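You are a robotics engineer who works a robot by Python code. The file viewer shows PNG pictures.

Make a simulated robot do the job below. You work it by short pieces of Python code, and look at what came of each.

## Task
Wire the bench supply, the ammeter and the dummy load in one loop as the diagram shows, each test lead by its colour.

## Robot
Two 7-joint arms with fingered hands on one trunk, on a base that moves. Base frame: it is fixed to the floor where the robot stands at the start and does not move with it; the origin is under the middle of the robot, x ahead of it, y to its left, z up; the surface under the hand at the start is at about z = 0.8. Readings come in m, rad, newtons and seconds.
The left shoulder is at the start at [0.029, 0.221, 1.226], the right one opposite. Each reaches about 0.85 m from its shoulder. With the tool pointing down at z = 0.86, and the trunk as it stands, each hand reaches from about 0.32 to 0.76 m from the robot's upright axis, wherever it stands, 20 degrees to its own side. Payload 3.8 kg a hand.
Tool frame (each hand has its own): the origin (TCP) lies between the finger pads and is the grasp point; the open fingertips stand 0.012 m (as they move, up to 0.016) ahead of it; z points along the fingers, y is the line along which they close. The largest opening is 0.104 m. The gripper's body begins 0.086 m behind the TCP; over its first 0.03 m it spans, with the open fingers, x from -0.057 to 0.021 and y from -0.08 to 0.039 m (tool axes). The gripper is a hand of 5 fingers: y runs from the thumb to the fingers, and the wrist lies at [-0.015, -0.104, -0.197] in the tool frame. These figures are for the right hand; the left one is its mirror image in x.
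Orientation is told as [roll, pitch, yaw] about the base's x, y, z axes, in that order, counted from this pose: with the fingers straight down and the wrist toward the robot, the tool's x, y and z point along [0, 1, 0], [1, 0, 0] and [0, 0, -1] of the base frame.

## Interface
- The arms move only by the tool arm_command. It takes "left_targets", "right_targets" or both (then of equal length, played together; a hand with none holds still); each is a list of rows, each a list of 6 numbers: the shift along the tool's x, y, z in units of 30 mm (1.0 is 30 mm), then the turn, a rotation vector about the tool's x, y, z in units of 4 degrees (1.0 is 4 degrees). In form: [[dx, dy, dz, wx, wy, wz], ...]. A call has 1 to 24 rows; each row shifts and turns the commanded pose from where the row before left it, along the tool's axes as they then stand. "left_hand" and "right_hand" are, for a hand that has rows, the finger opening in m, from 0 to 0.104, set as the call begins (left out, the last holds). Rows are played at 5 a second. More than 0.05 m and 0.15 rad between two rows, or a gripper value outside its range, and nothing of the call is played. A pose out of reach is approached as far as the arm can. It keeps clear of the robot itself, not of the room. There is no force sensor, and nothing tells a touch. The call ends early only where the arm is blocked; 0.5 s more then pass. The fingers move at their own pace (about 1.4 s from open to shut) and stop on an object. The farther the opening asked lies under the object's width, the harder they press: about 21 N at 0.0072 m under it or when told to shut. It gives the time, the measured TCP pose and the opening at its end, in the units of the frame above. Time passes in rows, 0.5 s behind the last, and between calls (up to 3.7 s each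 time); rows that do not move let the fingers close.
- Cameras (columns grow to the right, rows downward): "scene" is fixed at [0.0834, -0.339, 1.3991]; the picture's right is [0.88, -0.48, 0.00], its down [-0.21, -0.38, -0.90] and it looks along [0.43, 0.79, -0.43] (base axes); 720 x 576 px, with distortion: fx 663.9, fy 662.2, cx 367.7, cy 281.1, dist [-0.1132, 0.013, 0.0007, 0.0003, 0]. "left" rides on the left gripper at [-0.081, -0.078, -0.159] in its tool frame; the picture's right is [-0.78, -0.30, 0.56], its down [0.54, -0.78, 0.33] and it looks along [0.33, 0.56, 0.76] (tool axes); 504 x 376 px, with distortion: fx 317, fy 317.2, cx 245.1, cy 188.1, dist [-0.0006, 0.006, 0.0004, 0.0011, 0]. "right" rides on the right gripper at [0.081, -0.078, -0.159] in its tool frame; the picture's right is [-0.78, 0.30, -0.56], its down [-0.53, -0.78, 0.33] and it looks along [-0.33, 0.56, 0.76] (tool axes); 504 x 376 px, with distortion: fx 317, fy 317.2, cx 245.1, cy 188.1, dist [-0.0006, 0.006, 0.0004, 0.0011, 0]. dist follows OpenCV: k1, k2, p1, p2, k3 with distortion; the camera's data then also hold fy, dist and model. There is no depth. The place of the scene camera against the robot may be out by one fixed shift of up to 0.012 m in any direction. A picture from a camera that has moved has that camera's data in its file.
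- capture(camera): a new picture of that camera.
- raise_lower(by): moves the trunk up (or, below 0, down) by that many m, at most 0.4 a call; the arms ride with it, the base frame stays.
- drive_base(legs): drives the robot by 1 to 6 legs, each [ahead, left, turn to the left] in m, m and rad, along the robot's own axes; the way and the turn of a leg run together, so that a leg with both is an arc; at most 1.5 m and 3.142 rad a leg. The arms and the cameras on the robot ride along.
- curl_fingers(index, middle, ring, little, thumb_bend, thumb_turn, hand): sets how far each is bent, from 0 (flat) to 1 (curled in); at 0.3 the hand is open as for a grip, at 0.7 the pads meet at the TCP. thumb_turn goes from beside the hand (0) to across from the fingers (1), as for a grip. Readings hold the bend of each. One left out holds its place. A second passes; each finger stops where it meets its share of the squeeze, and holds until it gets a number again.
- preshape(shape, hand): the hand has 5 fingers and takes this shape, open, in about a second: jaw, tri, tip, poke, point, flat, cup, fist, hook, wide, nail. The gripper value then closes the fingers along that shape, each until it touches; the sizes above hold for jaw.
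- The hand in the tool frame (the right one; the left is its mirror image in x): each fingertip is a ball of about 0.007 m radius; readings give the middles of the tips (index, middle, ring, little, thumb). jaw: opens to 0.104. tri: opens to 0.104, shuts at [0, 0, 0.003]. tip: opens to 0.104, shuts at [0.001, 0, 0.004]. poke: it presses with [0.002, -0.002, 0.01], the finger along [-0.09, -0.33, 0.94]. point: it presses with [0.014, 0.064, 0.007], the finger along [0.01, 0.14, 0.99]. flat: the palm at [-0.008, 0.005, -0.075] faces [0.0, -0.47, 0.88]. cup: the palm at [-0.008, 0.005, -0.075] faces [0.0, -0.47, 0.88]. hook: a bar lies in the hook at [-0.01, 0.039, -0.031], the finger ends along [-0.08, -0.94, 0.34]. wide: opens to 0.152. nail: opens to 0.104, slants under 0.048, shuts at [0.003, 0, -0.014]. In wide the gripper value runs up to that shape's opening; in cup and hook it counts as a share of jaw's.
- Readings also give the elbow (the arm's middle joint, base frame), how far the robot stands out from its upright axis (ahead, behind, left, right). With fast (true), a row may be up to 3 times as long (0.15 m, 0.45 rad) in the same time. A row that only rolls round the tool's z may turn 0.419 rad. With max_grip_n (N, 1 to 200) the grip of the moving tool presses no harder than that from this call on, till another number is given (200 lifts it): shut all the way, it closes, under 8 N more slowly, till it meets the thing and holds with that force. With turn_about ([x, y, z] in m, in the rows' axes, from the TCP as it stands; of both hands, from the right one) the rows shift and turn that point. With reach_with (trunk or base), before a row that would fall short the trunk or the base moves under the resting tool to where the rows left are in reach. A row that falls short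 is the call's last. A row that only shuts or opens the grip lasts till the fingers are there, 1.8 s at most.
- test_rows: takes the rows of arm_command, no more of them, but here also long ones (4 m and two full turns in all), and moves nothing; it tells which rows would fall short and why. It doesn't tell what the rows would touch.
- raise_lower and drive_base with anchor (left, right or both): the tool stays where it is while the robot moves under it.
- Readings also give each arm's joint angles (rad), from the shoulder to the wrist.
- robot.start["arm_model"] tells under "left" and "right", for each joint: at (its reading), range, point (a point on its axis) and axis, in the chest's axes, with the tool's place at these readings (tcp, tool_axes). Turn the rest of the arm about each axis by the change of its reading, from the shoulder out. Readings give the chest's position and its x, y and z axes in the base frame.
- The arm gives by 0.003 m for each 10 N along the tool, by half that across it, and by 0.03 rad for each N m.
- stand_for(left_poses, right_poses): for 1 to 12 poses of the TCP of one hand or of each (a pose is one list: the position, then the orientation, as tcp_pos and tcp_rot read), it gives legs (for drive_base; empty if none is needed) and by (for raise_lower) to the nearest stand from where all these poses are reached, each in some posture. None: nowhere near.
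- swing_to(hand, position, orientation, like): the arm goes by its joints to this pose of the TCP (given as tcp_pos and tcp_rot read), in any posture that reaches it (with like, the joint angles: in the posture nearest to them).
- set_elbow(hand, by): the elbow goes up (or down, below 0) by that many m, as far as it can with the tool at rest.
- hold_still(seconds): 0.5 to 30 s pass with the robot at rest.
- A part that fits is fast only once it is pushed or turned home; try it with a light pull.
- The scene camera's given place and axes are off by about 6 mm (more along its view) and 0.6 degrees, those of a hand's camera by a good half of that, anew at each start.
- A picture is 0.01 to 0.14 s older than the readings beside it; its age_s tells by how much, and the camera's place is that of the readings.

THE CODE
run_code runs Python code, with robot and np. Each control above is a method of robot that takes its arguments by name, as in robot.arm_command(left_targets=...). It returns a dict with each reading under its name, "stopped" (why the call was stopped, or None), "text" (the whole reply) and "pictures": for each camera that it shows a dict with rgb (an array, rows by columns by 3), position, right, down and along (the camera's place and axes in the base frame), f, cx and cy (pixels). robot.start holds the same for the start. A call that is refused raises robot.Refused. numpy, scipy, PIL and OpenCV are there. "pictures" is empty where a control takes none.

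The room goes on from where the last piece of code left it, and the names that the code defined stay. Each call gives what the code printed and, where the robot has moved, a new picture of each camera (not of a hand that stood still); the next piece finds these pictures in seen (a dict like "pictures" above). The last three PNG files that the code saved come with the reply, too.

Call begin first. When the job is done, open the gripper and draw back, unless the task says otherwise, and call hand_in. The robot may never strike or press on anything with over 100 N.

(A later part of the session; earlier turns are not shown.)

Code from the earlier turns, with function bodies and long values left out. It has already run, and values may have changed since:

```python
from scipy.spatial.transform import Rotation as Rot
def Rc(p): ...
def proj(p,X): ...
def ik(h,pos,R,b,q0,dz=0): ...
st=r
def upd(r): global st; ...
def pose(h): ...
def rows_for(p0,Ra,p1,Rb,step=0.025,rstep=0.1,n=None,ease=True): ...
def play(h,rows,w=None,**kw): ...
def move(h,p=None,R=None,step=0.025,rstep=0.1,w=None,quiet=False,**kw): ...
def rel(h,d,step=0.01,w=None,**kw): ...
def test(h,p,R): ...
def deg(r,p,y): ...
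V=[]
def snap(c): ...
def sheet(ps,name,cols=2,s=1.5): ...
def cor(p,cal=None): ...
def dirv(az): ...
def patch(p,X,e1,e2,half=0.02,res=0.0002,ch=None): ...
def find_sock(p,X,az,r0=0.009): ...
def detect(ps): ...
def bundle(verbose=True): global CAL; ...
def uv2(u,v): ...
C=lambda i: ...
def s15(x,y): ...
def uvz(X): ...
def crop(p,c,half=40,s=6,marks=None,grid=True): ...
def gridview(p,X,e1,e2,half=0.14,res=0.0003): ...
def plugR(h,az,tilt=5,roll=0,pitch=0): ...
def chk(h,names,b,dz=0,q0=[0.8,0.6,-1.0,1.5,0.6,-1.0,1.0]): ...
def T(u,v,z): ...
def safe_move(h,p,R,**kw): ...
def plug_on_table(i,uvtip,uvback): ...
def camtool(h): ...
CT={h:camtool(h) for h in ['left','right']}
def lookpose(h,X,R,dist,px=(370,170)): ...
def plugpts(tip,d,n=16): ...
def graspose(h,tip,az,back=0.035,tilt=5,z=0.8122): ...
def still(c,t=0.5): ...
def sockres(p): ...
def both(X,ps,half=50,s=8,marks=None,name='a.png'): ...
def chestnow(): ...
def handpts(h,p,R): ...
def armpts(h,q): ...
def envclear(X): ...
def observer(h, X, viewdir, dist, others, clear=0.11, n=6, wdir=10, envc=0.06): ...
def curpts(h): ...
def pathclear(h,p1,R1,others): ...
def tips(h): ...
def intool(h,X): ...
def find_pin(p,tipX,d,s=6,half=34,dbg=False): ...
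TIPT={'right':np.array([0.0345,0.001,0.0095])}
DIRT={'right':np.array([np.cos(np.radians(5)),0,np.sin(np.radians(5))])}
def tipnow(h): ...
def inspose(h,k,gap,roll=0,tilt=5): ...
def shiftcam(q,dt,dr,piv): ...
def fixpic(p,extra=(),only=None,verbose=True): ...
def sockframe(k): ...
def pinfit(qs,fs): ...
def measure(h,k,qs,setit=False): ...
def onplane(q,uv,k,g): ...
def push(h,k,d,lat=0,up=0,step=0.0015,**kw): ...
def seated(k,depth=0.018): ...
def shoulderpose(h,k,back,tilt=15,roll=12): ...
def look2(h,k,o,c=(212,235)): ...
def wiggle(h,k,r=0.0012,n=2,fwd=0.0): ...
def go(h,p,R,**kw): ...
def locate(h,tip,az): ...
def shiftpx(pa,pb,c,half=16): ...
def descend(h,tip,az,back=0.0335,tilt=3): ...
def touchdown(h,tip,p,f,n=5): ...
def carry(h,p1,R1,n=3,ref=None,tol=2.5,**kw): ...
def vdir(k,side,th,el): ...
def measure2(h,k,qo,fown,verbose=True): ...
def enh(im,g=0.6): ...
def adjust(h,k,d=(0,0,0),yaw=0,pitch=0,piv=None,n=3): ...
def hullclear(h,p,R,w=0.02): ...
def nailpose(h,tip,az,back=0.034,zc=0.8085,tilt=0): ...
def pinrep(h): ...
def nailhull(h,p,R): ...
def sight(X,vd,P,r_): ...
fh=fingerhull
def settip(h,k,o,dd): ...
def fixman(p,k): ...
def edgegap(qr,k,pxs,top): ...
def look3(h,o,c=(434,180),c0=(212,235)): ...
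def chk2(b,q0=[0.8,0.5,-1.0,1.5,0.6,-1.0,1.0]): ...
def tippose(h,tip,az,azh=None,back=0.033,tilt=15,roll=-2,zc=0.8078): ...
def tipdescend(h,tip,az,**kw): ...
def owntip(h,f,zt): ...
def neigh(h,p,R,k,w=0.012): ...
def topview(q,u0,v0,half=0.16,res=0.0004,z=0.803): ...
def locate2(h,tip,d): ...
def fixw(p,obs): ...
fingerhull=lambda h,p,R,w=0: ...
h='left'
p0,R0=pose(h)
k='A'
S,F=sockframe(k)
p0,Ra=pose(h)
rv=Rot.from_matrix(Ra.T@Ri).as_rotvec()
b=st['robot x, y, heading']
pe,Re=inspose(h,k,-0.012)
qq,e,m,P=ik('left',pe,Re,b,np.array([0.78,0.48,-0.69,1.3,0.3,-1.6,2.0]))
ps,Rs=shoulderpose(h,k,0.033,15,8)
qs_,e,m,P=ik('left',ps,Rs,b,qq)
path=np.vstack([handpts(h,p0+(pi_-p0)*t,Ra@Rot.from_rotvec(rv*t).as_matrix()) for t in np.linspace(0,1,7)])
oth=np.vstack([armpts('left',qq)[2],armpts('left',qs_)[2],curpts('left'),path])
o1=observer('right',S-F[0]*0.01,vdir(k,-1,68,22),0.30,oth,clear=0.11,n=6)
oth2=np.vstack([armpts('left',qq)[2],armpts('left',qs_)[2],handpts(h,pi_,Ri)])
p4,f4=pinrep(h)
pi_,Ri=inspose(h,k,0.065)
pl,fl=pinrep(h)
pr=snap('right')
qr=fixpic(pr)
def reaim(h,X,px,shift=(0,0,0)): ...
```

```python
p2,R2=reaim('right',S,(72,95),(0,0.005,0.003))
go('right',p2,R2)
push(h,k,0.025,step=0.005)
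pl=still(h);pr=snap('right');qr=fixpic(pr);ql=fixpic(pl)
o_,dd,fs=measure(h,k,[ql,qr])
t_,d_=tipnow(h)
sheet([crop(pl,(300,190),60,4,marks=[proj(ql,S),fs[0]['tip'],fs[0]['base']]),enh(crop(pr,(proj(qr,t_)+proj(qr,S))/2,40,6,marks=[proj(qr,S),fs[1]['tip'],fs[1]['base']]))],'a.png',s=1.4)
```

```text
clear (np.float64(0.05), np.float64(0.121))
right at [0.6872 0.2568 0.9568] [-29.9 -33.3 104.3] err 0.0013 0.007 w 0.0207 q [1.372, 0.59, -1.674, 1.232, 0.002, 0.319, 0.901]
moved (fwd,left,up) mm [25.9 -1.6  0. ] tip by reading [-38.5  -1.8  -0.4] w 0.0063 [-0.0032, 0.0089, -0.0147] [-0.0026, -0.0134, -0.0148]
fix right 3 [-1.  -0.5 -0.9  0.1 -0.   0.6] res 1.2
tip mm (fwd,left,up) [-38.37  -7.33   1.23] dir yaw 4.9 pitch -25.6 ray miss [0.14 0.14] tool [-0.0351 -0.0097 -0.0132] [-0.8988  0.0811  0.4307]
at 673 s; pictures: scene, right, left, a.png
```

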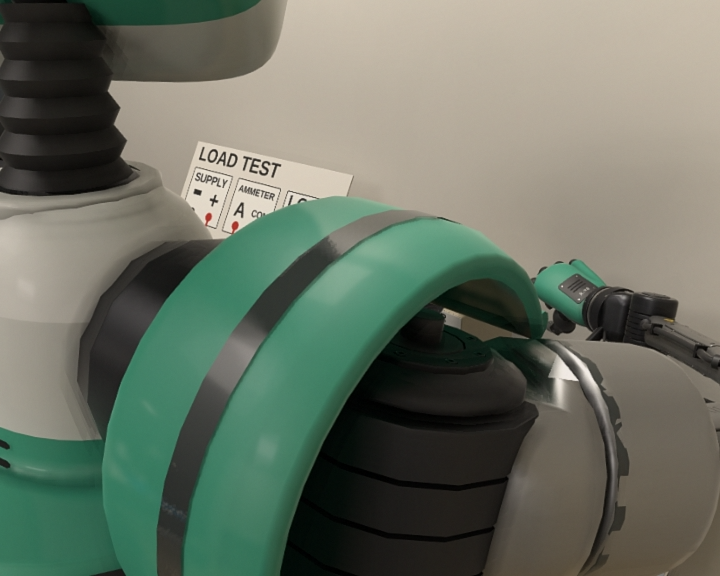

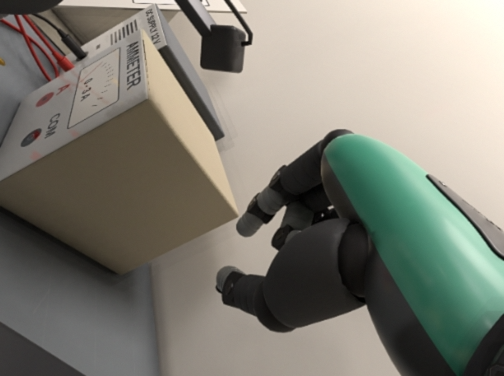

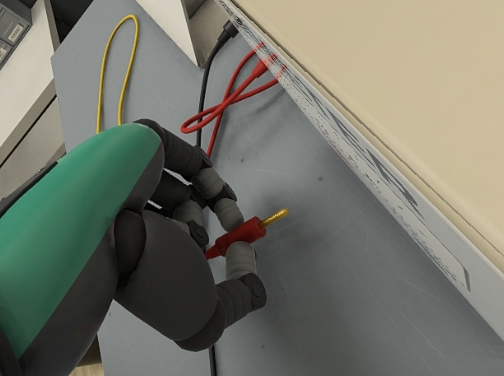

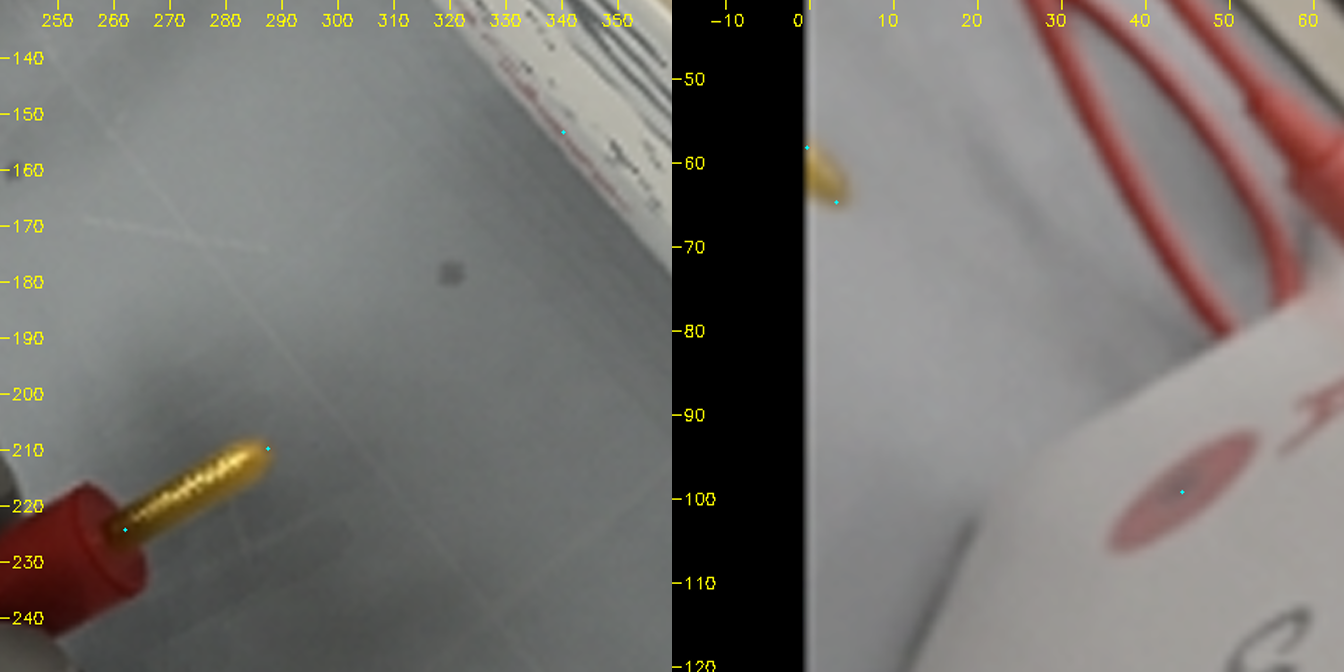

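```python
print(R0)
import types
used={}
for nm,fn in list(globals().items()):
    if isinstance(fn,types.FunctionType) and fn.__globals__ is globals():
        def names(co):
            import dis
            s={i.argval for i in dis.get_instructions(co) if i.opname=='LOAD_GLOBAL'}
            for c_ in co.co_consts:
                if isinstance(c_,types.CodeType): s|=names(c_)
            return s
        for g in names(fn.__code__):
            if g in globals() and not isinstance(globals()[g],(types.FunctionType,types.ModuleType,type)): used.setdefault(g,[]).append(nm)
for g,l in used.items(): print(g,type(globals()[g]).__name__,l[:8])
```

```text
[[-0.1237  0.9923  0.0032]
 [ 0.9923  0.1237  0.0064]
 [ 0.006   0.004  -1.    ]]
R0 ndarray ['rpy2R', 'R2rpy']
robot Robot ['cap', 'play', 'test', 'snap', 'still', 'look2', 'look3']
AM dict ['fk', 'ik', 'observer']
CP0 ndarray ['chest']
CR0 ndarray ['chest']
G dict ['chk', 'chk2']
st dict ['pose', 'move', 'rel', 'chestnow', 'observer', 'curpts', 'tips', 'push']
V list ['snap', 'bundle', 'C', 'camtool', 'owntip']
CAL dict ['cor', 'bundle']
OBS dict ['detect', 'bundle']
SK dict ['detect', 'bundle', 'sockres', 'inspose', 'fixpic', 'sockframe', 'shoulderpose', 'vdir']
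PT dict ['bundle']
Vv ndarray ['uv2', 'uvz', 'T', 'topview']
U ndarray ['uv2', 'uvz', 'T', 'topview']
ZP float ['plug_on_table', 'locate']
CT dict ['lookpose', 'observer', 'owntip', 'reaim']
TIPT dict ['tipnow', 'inspose', 'measure', 'settip']
DIRT dict ['tipnow', 'inspose', 'settip']
NC ndarray ['nailpose']
sockpx ndarray ['fixman']
plref dict ['fixman']
at 673 s; pictures: none, as the robot has not moved
```

```python
R0=np.array([[0,1.,0],[1,0,0],[0,0,-1]]).T
R0.setflags(write=False)
_keep={g:globals()[g] for g in ['R0','AM','CP0','CR0','V','CAL','SK','Vv','U','ZP','CT','TIPT','DIRT','NC','T','st']}
def guard():
    for g,x in _keep.items():
        if g!='st' and globals()[g] is not x: print('RESTORED',g);globals()[g]=x
pl=snap(h);ql=cor(pl)
c_,Rct_=CT[h];pp_,RR_=pose(h);print('cam check',(pp_+RR_@c_-ql['position']).round(4),Rot.from_matrix((RR_@Rct_).T@Rc(ql)).as_rotvec().round(4))
p2,R2=reaim('right',S,(75,100),(0,0.0,0.003))
go('right',p2,R2)
pl=still(h);pr=snap('right');qr=fixpic(pr);ql=fixpic(pl);print(proj(qr,S))
o_,dd,fs=measure(h,k,[ql,qr])
t_,d_=tipnow(h)
sheet([crop(pl,(300,190),60,4,marks=[proj(ql,S),fs[0]['tip'],fs[0]['base']]),enh(crop(pr,(proj(qr,t_)+proj(qr,S))/2,40,6,marks=[proj(qr,S),fs[1]['tip'],fs[1]['base']]))],'a.png',s=1.4)
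```

```text
cam check [ 0.0001 -0.0012  0.0014] [-0.0011  0.     -0.0002]
clear (np.float64(0.04), np.float64(0.099))
right at [0.6812 0.2602 0.9467] [-27.7 -29.9 105.1] err 0.0015 0.005 w 0.0207 q [1.443, 0.559, -1.778, 1.206, -0.017, 0.346, 0.981]
fix right 3 [ 0.1 -1.3 -1.1  0.6 -0.1  0.5] res 0.6
[ 75.0133 101.366 ]
tip mm (fwd,left,up) [-38.36  -7.65   1.77] dir yaw -11.2 pitch 2.8 ray miss [0.21 0.21] tool [-0.0364 -0.0057 -0.0136] [-0.9968 -0.0672 -0.0444]
at 675 s; pictures: scene, right, a.png
```

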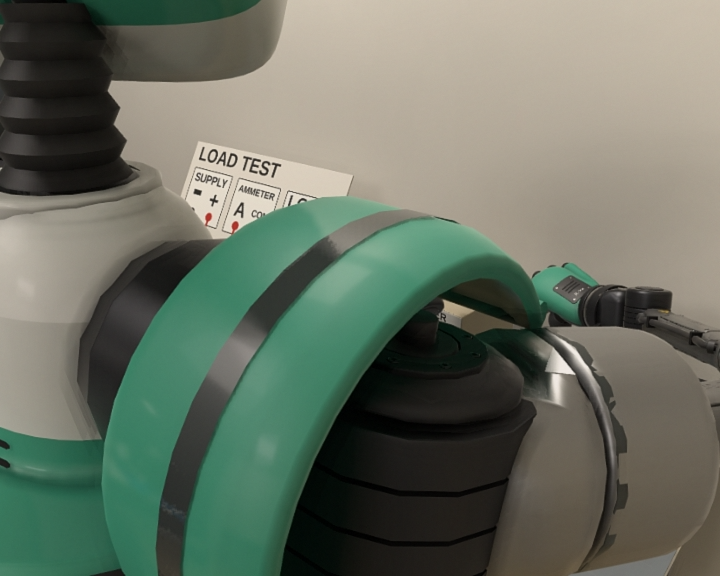

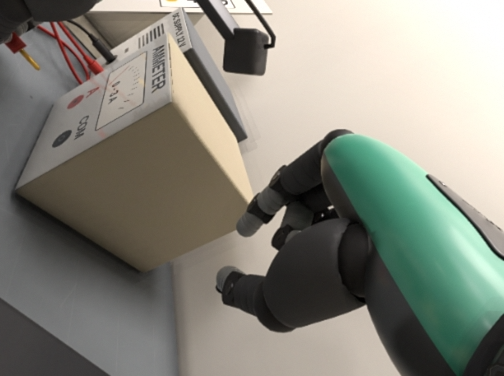

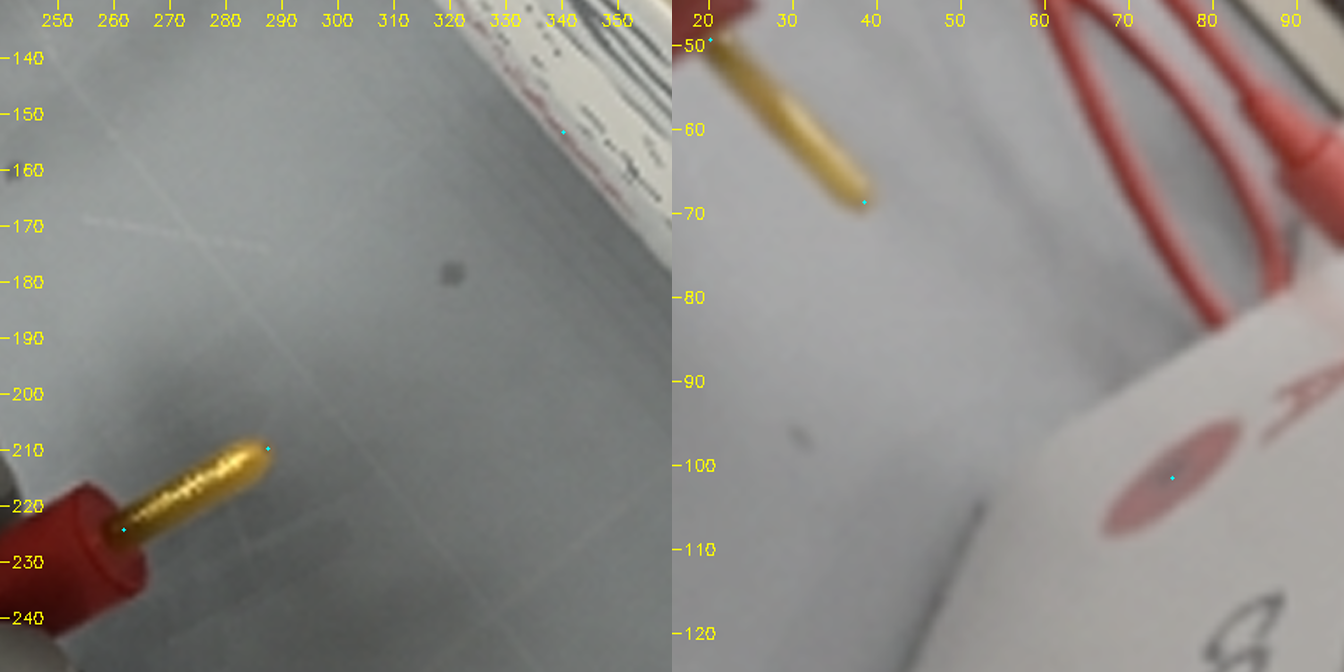

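```python
TIPT[h]=np.array([-0.0364,-0.0057,-0.0136]);DIRT[h]=np.array([-0.9968,-0.0672,-0.0444])
adjust(h,k,d=(0.010,0.0076,-0.0018),yaw=11.0,pitch=-1.0,n=6)
def meas(h,k,obs='right',c0=(285,205)):
    pl=still(h,0.6);pr=snap(obs);qr=fixpic(pr,verbose=False);ql=fixpic(pl,verbose=False);S,F=sockframe(k)
    o_,dd,fs=measure(h,k,[ql,qr]);t_,d_=tipnow(h)
    print('   fixed',qr['fixed'],ql['fixed'],'hole px',proj(qr,S).round(1),'tip px',fs[1]['tip'].round(1),'own',fs[0]['tip'].round(1),'w',st[h+'_width'],'by reading',(F@(t_-S)*1000).round(1))
    ims=[crop(pl,c0,48,5,marks=[proj(ql,S),fs[0]['tip'],fs[0]['base']]),enh(crop(pr,(proj(qr,t_)+proj(qr,S))/2,30,8,marks=[proj(qr,S),fs[1]['tip'],fs[1]['base']]))]
    return o_,dd,ims,ql,qr,fs
o_,dd,ims,ql,qr,fs=meas(h,k)
push(h,k,0.010,step=0.004)
o_,dd,ims2,ql,qr,fs=meas(h,k)
sheet(ims+ims2,'a.png',s=1.1)
pp_,RR_=pose(h)
for dz in (0.018,0.028,0.031):print(hullclear(h,pp_+F[0]*dz,RR_)[0])
```

```text
Traceback (most recent call last):
  File "code128", line 10, in <module>
    o_,dd,ims,ql,qr,fs=meas(h,k)
                       ~~~~^^^^^
  File "code128", line 6, in meas
    o_,dd,fs=measure(h,k,[ql,qr]);t_,d_=tipnow(h)
             ~~~~~~~^^^^^^^^^^^^^
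  File "code34", line 24, in measure
    t,d0=tipnow(h);fs=[find_pin(q,t,d0) for q in qs];X,d,e=pinfit(qs,fs);d*=np.sign(d@d0)
                                                           ~~~~~~^^^^^^^
  File "code34", line 20, in pinfit
    X,e=tri(*[(q,f['tip']) for q,f in zip(qs,fs)])
                 ~^^^^^^^
TypeError: 'NoneType' object is not subscriptable
at 677 s; pictures: scene, left
```

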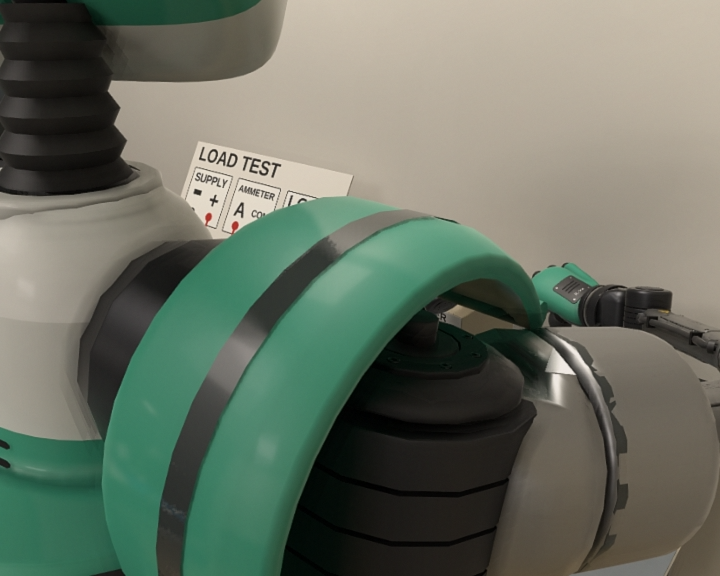

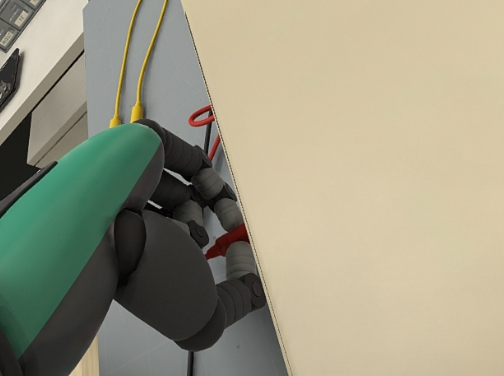

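```python
fown=dict(fs[0]);print(fown)
def meas2(h,k,fown,obs='right',c0=(240,235),t=0.6):
    upd(robot.hold_still(seconds=t));pr=snap(obs);qr=fixpic(pr,verbose=False);S,F=sockframe(k)
    t_,d_=tipnow(h)
    try:
        o_,dd,f=measure2(h,k,qr,fown)
    except Exception as ex:
        print('no pin',ex);o_=dd=None;f=dict(tip=np.zeros(2),base=np.zeros(2))
    pl=V[-1]
    print('   fixed',qr['fixed'],'hole px',proj(qr,S).round(1),'tip px',f['tip'].round(1),'base px',f['base'].round(1),'w',st[h+'_width'],'by reading',(F@(t_-S)*1000).round(1))
    ax=[proj(qr,S-F[0]*x) for x in (0,0.005,0.01,0.015,0.02,0.025)]
    ims=[crop(pl,c0,48,5),enh(crop(pr,proj(qr,S-F[0]*0.012),30,8,marks=ax))]
    return o_,dd,ims,qr,f
o_,dd,ims,qr,f=meas2(h,k,fown)
push(h,k,0.012,step=0.004)
o_,dd,ims2,qr,f=meas2(h,k,fown)
sheet(ims+ims2,'a.png',s=1.1)
pp_,RR_=pose(h)
for dz in (0.016,0.026,0.029):print(hullclear(h,pp_+F[0]*dz,RR_)[0])
```

```text
{'tip': array([287.4129, 209.719 ]), 'base': array([261.7329, 224.2301]), 'mid': array([274.6942, 216.906 ]), 'ax': array([ 0.8706, -0.492 ]), 'w': np.float64(7.4134494377481825)}
tip mm (fwd,left,up) [-28.41  -0.18  -0.22] dir yaw 0.2 pitch 1.8 ray miss [0.59 0.59] tool [-0.0359 -0.0046 -0.0132]
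   fixed 3 hole px [ 75.  101.4] tip px [48.8 75.5] base px [31.5 59.3] w 0.0063 by reading [-27.9  -1.2   0.2]
moved (fwd,left,up) mm [10.9  0.7 -0.8] tip by reading [-17.   -0.5  -0.7] w 0.0063 [-0.0032, 0.0089, -0.0147] [-0.0026, -0.0134, -0.0148]
tip mm (fwd,left,up) [-16.71  -0.56  -0.28] dir yaw 0.1 pitch 1.8 ray miss [1.1 1.1] tool [-0.0368 -0.0058 -0.0138]
   fixed 3 hole px [ 74.9 101.4] tip px [59.7 86. ] base px [43.1 70.6] w 0.0063 by reading [-17.1  -0.5  -0.5]
[28. 26. 24. 17. 40. 58. 75. 26. 28. 29. 27. 22. 12. 16. 38. 42.]
[18. 16. 15.  7. 30. 48. 65. 16. 18. 19. 17. 12.  2.  7. 38. 42.]
[15. 13. 12.  4. 27. 45. 62. 13. 15. 16. 14.  9. -1.  4. 38. 42.]
at 679 s; pictures: scene, left, a.png
```

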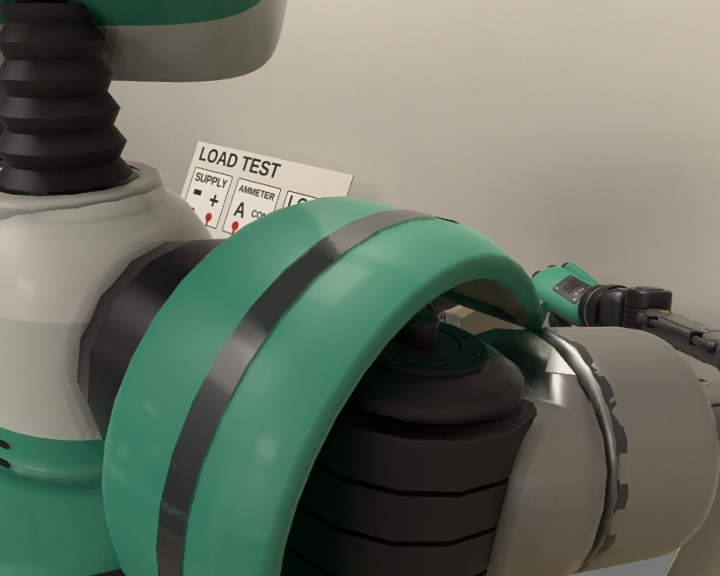

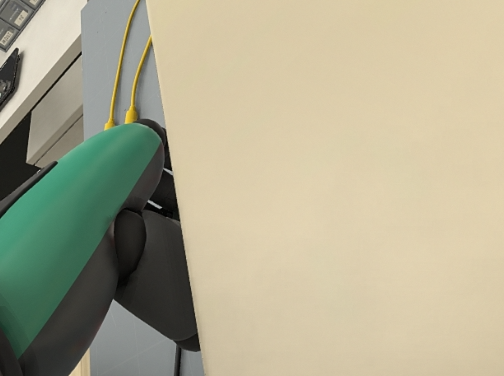

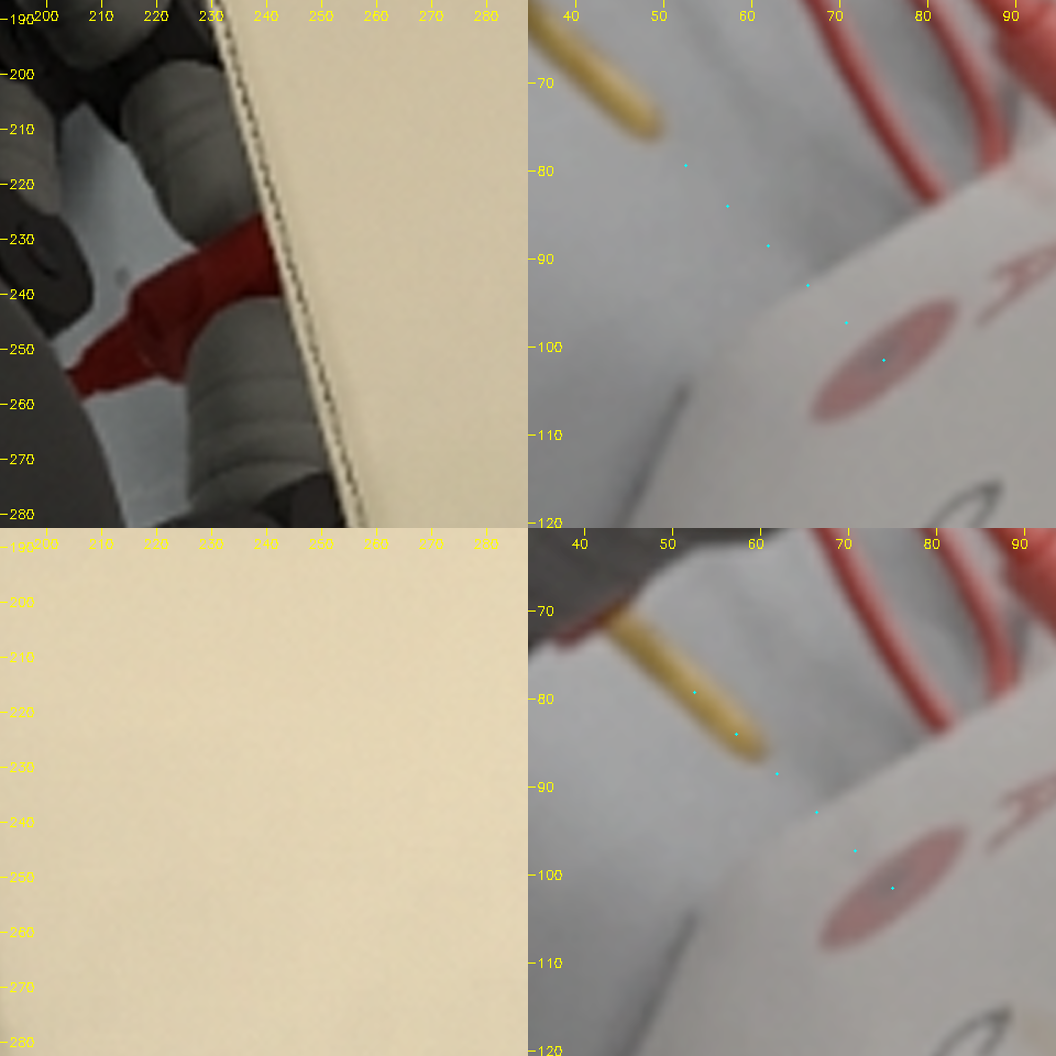

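```python
push(h,k,0.0145,lat=0.0004,up=0.0003,step=0.003)
o_,dd,ims,qr,f=meas2(h,k,fown)
out=[ims[1]]
if o_ is not None and np.hypot(o_[1],o_[2])<0.0012:
    push(h,k,0.003-o_[0]-0.001)
    o_,dd,ims,qr,f=meas2(h,k,fown);out.append(ims[1])
    push(h,k,0.004)
    o_,dd,ims,qr,f=meas2(h,k,fown);out.append(ims[1])
out.append(enh(crop(V[-2],(50,60),60,4)))
sheet(out,'a.png',s=1.1)
```

```text
moved (fwd,left,up) mm [15.2  0.9  0.7] tip by reading [-1.9  0.4  0.2] w 0.0063 [-0.0032, 0.0089, -0.0147] [-0.0026, -0.0134, -0.0148]
tip mm (fwd,left,up) [-2.66  0.62 -0.54] dir yaw 0.6 pitch 1.0 ray miss [0.82 0.82] tool [-0.0359 -0.0055 -0.013 ]
   fixed 1 hole px [ 75.1 101.1] tip px [72.4 98. ] base px [59.3 85.5] w 0.0063 by reading [-2.1  0.5  0.1]
moved (fwd,left,up) mm [ 5.3 -1.7  0.1] tip by reading [ 3.2 -1.2  0.2] w 0.0063 [-0.0032, 0.0089, -0.0147] [-0.0026, -0.0134, -0.0148]
tip mm (fwd,left,up) [ 0.98  1.75 -2.4 ] dir yaw -0.9 pitch 3.9 ray miss [2.04 2.04] tool [-0.0343 -0.0025 -0.011 ]
   fixed 1 hole px [ 75.1 101.2] tip px [ 74.1 100. ] base px [63.6 90.6] w 0.0063 by reading [ 3.3 -1.2  0.2]
moved (fwd,left,up) mm [ 3.2 -0.   0.9] tip by reading [ 6.5 -1.3  1.1] w 0.0063 [-0.0032, 0.0089, -0.0147] [-0.0021, -0.012, -0.0153]
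tip mm (fwd,left,up) [ 2.9   3.86 -4.08] dir yaw -2.5 pitch 7.0 ray miss [3.23 3.23] tool [-0.0329 -0.0002 -0.0085]
   fixed 1 hole px [ 75.2 101.5] tip px [ 74.7 100.4] base px [67.2 94.1] w 0.0063 by reading [ 6.8 -1.3  1. ]
at 684 s; pictures: scene, left, a.png
```

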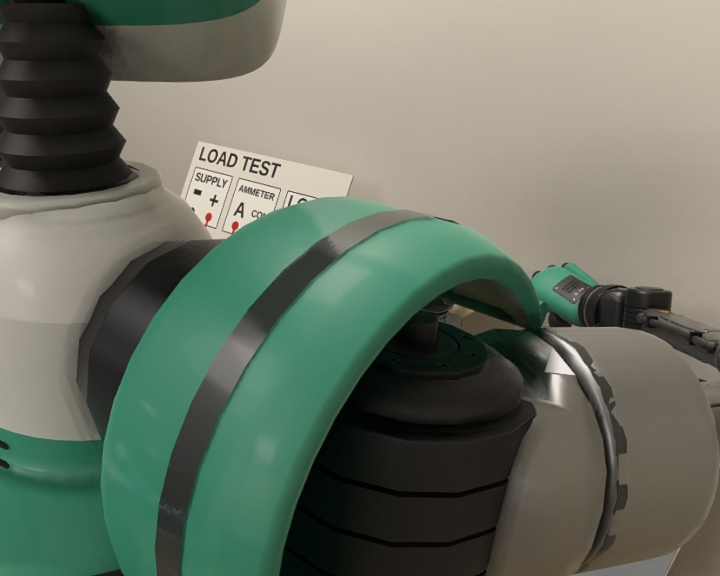

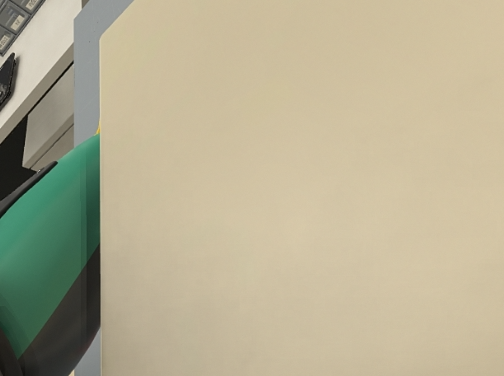

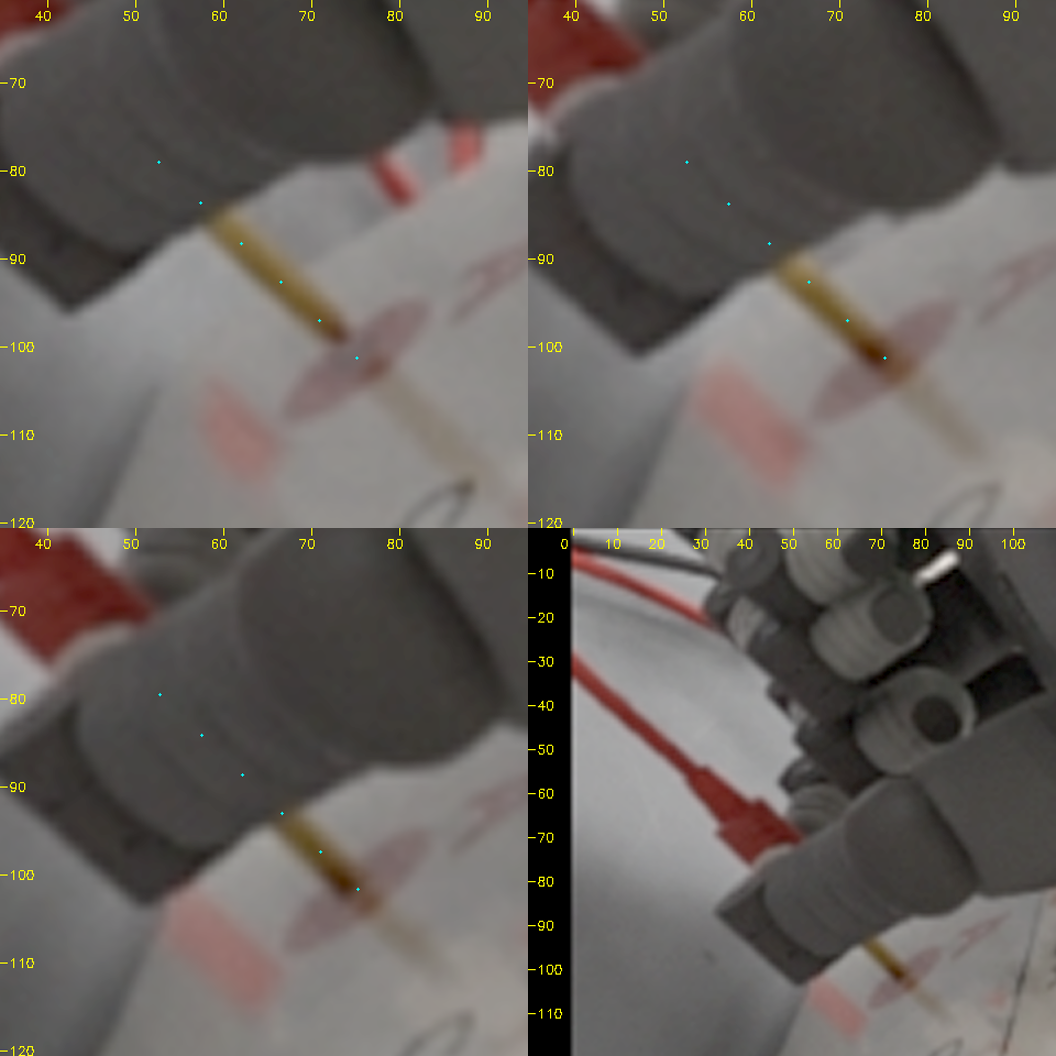

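```python
def depthshow(k,qr,pr,depths,c=None,half=45,s=6):
    S,F=sockframe(k);mk=[]
    for dp in depths: mk+=[proj(qr,x) for x in seated(k,dp)]
    c=proj(qr,S-F[0]*0.025) if c is None else c
    return enh(crop(pr,c,half,s,marks=mk))
pr0=V[-2];qA=fixpic([v for v in V if v['cam']=='right'][-4])
i0=depthshow(k,qA,pr0,[0.007])
piv=tips(h)[[0,4]].mean(0)
adjust(h,k,pitch=4,piv=piv,n=4)
play(h,[[0]*6]*3,0.0,max_grip_n=12)
wiggle(h,k,r=0.0008,n=1,fwd=0.0035)
print(st['left_width'],(F@(tipnow(h)[0]-S)*1000).round(1),hullclear(h,*pose(h))[0])
pr1=still('right');i1=depthshow(k,qA,pr1,[0.0105])
wiggle(h,k,r=0.0008,n=1,fwd=0.003)
print(st['left_width'],(F@(tipnow(h)[0]-S)*1000).round(1),hullclear(h,*pose(h))[0])
pr2=still('right');i2=depthshow(k,qA,pr2,[0.013])
sheet([i0,i1,i2],'a.png',cols=3,s=1)
```

```text
fix right 3 [ 0.1 -1.5 -1.1  0.8 -0.1  0.4] res 0.7
0.0058 [ 8.  -1.   3.2] [19. 18. 17. 13. 32. 50. 68. 17. 19. 20. 19. 15.  8. 16. 45. 47.]
0.0058 [12.5 -0.8  3.3] [15. 13. 13.  8. 27. 46. 63. 12. 15. 15. 15. 11.  3. 11. 45. 47.]
at 691 s; pictures: scene, left, a.png
```

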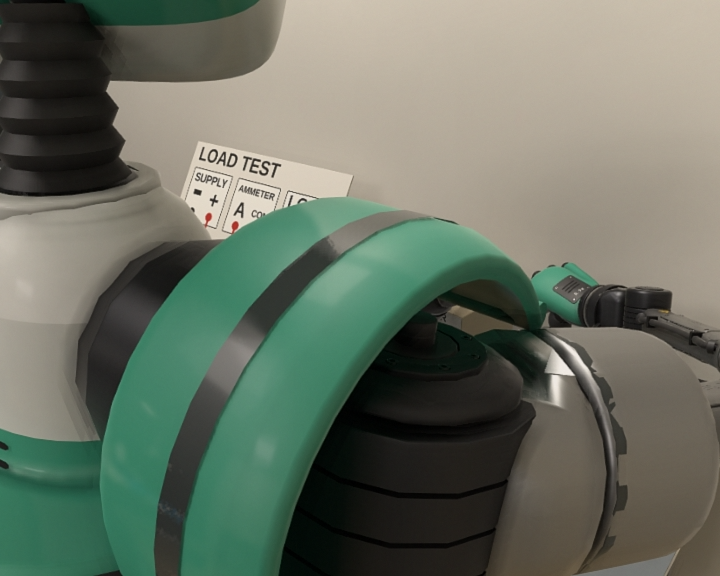

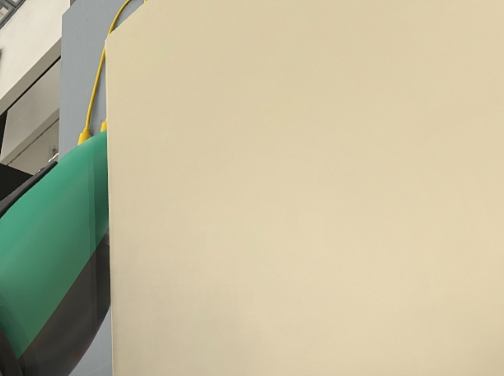

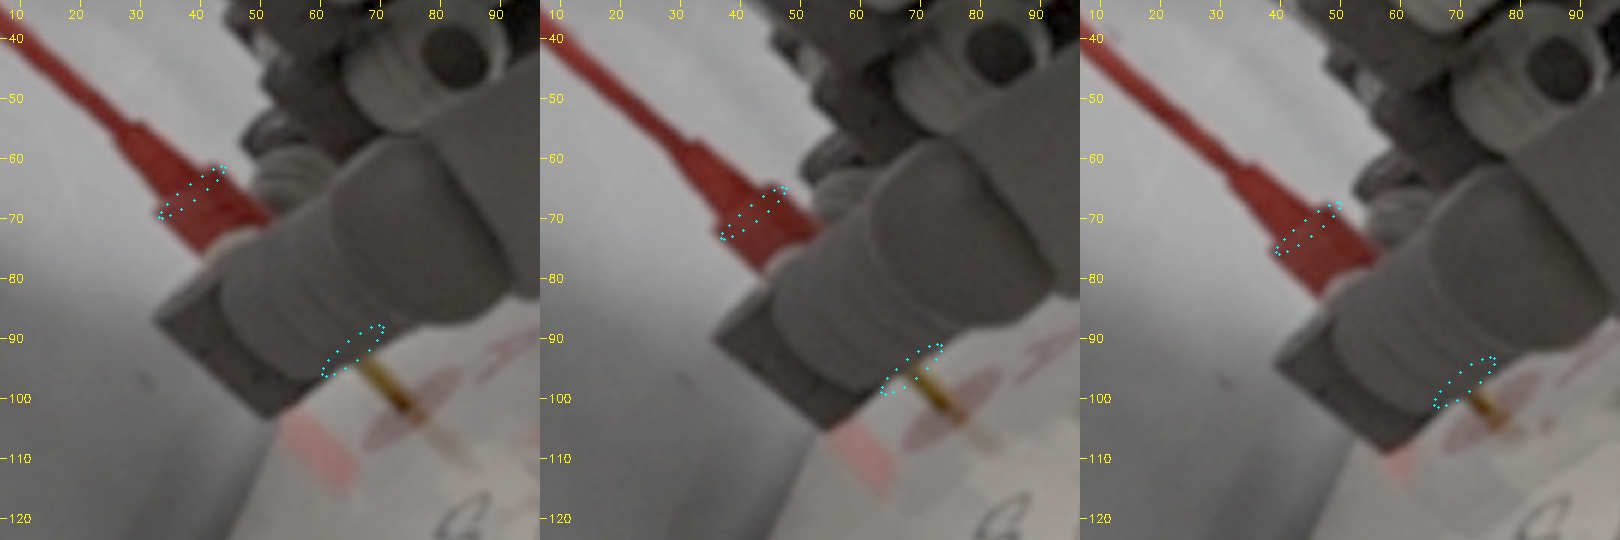

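```python
play(h,[[0]*6]*5,0.021)
push(h,k,-0.004)
push(h,k,-0.012,up=0.022,step=0.005)
pr1=still('right');i1=depthshow(k,qA,pr1,[0.013])
push(h,k,-0.075,up=0.06,step=0.02)
print(hullclear(h,*pose(h)))
upd(robot.preshape(shape='tip',hand=h));play(h,[[0]*6]*6,0.021);fingerhull=fh
ps,Rs=shoulderpose(h,k,0.040,15,8)
print(hullclear(h,ps,Rs)[0],neigh(h,ps,Rs,'S+',0.021))
ps2,Rs2=shoulderpose(h,k,0.030,15,8)
print(hullclear(h,ps2,Rs2,0.005)[0],neigh(h,ps2,Rs2,'S+',0.021),np.linalg.norm(handpts(h,ps2,Rs2)[:,None]-curpts('right')[None],axis=2).min())
print(test(h,ps,Rs)[:60])
sheet([i1],'a.png',cols=1,s=1.2)
```

```text
moved (fwd,left,up) mm [-5.3 -0.8  0. ] tip by reading [ 8.8 -1.4  2. ] w 0.021 [-0.0018, 0.0176, -0.0136] [-0.0022, -0.0178, -0.015]
moved (fwd,left,up) mm [-10.5  -0.2  21.6] tip by reading [-1.7 -1.6 23.7] w 0.021 [-0.0018, 0.0176, -0.0136] [-0.0022, -0.0178, -0.015]
moved (fwd,left,up) mm [-76.4   0.2  60.2] tip by reading [-77.9  -1.2  84.3] w 0.021 [-0.0018, 0.0176, -0.0136] [-0.0022, -0.0178, -0.015]
(array([105., 104., 102., 107., 118., 136., 154., 103., 105., 106., 105., 102., 104., 131., 130., 144.]), array([115., 121., 138., 176., 127., 132., 141., 116., 116., 115., 135., 150., 177., 208., 270., 272.]))
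[32. 33. 35. 40. 48. 67. 86. 32. 36. 41. 40. 61. 82. 83.] 0.0523
[22. 23. 24. 30. 38. 57. 76. 22. 26. 31. 30. 51. 82. 80.] 0.0475 0.13078018703875652
every row is in reach
left fingertips at the last pose, as n
at 704 s; pictures: scene, left, a.png
```

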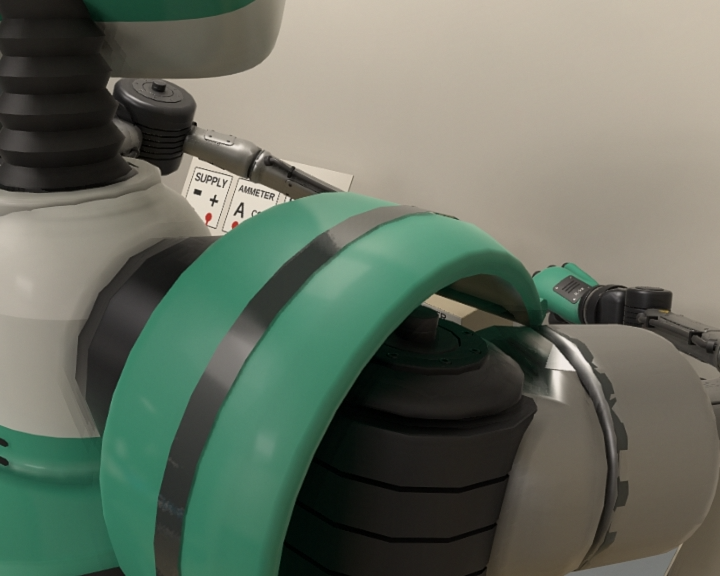

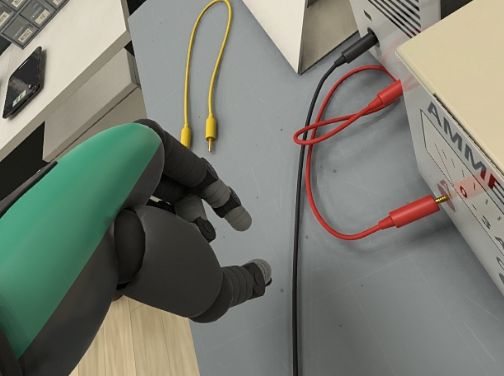

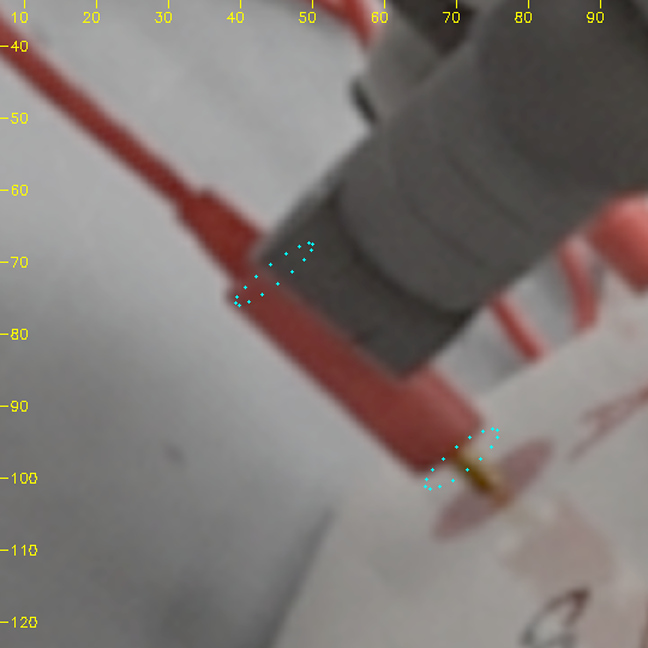

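```python
guard()
ps,Rs=shoulderpose(h,k,0.040,15,12)
print(test(h,ps,Rs)[:22],hullclear(h,ps,Rs)[0].min(),neigh(h,ps,Rs,'S+',0.021))
move(h,ps+[0,0,0.03],Rs,step=0.015,rstep=0.07)
pl=still(h);i0=crop(pl,(280,235),48,5)
move(h,ps+[0,0,0.012],Rs,step=0.008)
pl=still(h);i1=crop(pl,(280,235),48,5)
pr=snap('right');qr=fixpic(pr)
i2=depthshow(k,qr,pr,[0.012],half=40)
print((F@(tips(h)[[0,4]]-S).T*1000).T.round(1))
sheet([i0,i1,i2],'a.png',cols=3,s=1)
```

```text
every row is in reach
 32.0 0.0493
left at [0.5267 0.4052 0.8735] [-15.   12.  108.3] err 0.0016 0.004 w 0.021 q [1.644, 0.552, -1.998, 1.517, 1.145, -1.389, 2.705]
left at [0.5242 0.4047 0.8562] [-15.1  12.1 108.2] err 0.0015 0.005 w 0.021 q [1.607, 0.543, -2.005, 1.497, 1.119, -1.365, 2.719]
fix right 3 [-0.5 -0.9 -0.4  0.9  0.3  0.1] res 0.5
[[-39.9  17.1   9. ]
 [-40.5 -18.7  17.6]]
at 707 s; pictures: scene, left, a.png
```

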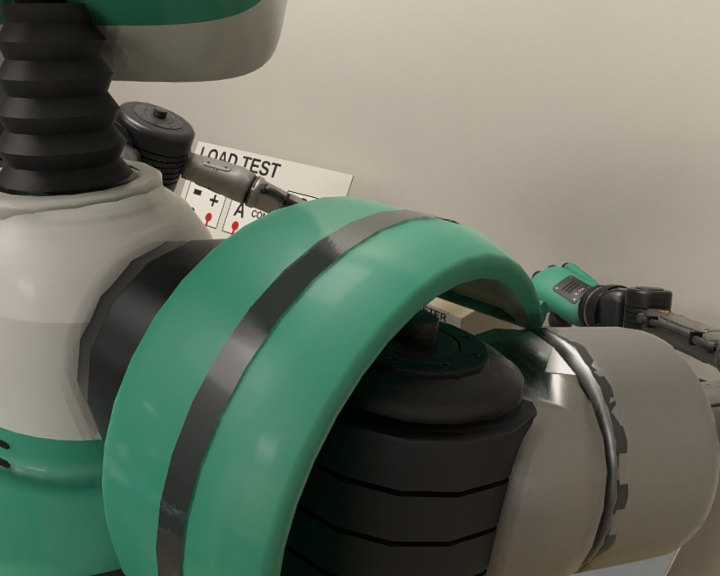

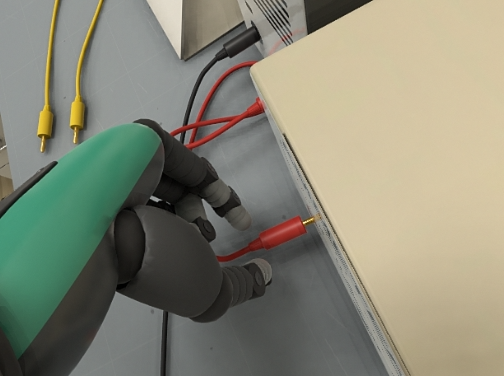

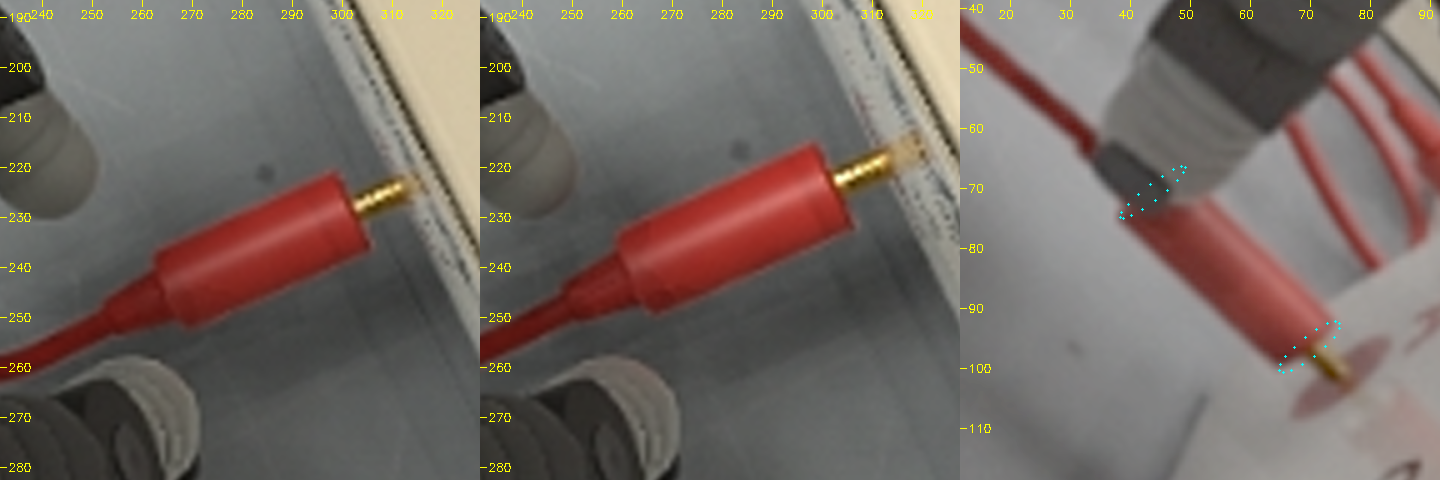

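```python
move(h,ps+F[1]*0.0005,Rs,step=0.004)
pl=still(h);i0=crop(pl,(280,228),45,5,marks=[(260,238.5)])
print((F@(tips(h)[[0,4]]-S).T*1000).T.round(1))
play(h,[[0]*6]*6,0.0,max_grip_n=16)
out=[i0]
pr=still('right');out.append(depthshow(k,qr,pr,[0.012],half=37))
for i in range(2):
    wiggle(h,k,r=0.001,n=2,fwd=0.004)
    print('w',st['left_width'],(F@(pose('left')[0]-S)*1000).round(1),st['stopped'])
pl=still(h);out.append(crop(pl,(280,228),45,5));pr=snap('right');out.append(depthshow(k,qr,pr,[0.018],half=37))
sheet(out,'a.png',s=1.1)
```

```text
left at [0.5258 0.4054 0.8402] [-15.1  12.1 108.9] err 0.0030 0.007 w 0.021 q [1.585, 0.517, -2.025, 1.456, 1.119, -1.335, 2.731]
[[-38.6  16.9  -6.9]
 [-38.8 -18.9   1.8]]
w 0.0013 [-38.9   1.7   0.8] None
w 0.0014 [-37.4   2.3   2.2] None
at 720 s; pictures: scene, left, a.png
```

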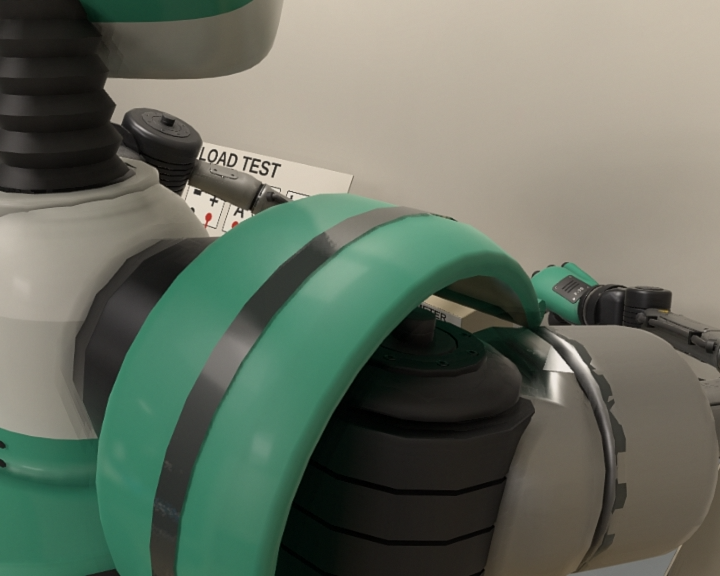

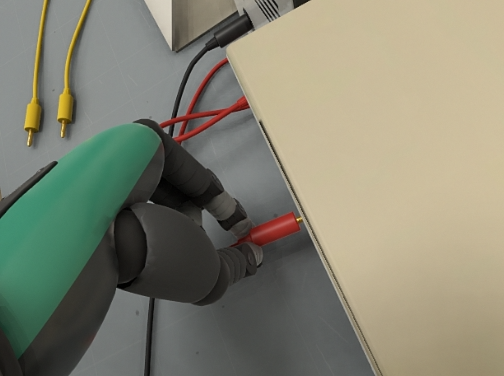

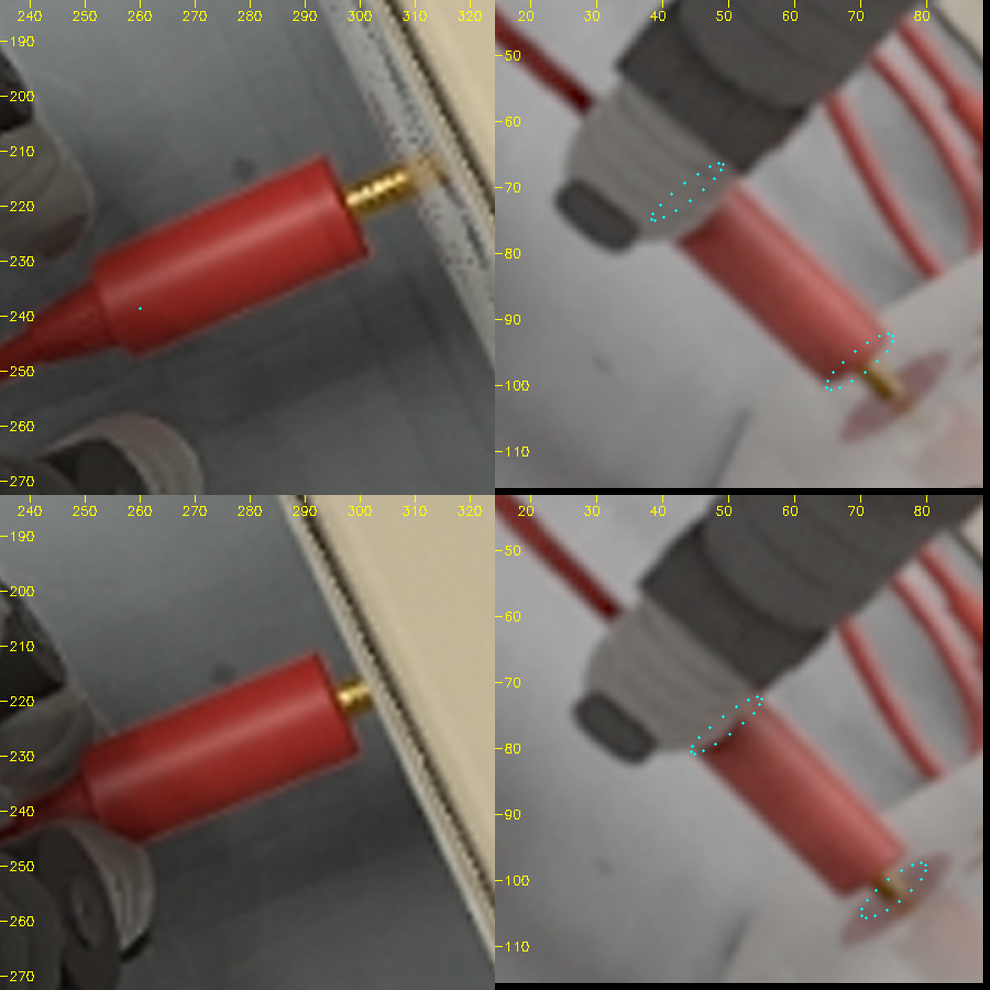

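```python
out=[]
wiggle(h,k,r=0.001,n=2,fwd=0.0035)
print('w',st['left_width'],(F@(pose('left')[0]-S)*1000).round(1),st['stopped'])
pl=still(h);out.append(crop(pl,(270,228),45,5));pr=snap('right');out.append(depthshow(k,qr,pr,[0.018],half=37))
sheet(out,'a.png',s=1.2)
sockres(pr)
```

```text
w 0.0014 [-33.8   2.1   0.3] None
right S- [0.5  1.11]
right COM [2.02 0.71]
at 724 s; pictures: scene, left, a.png
```

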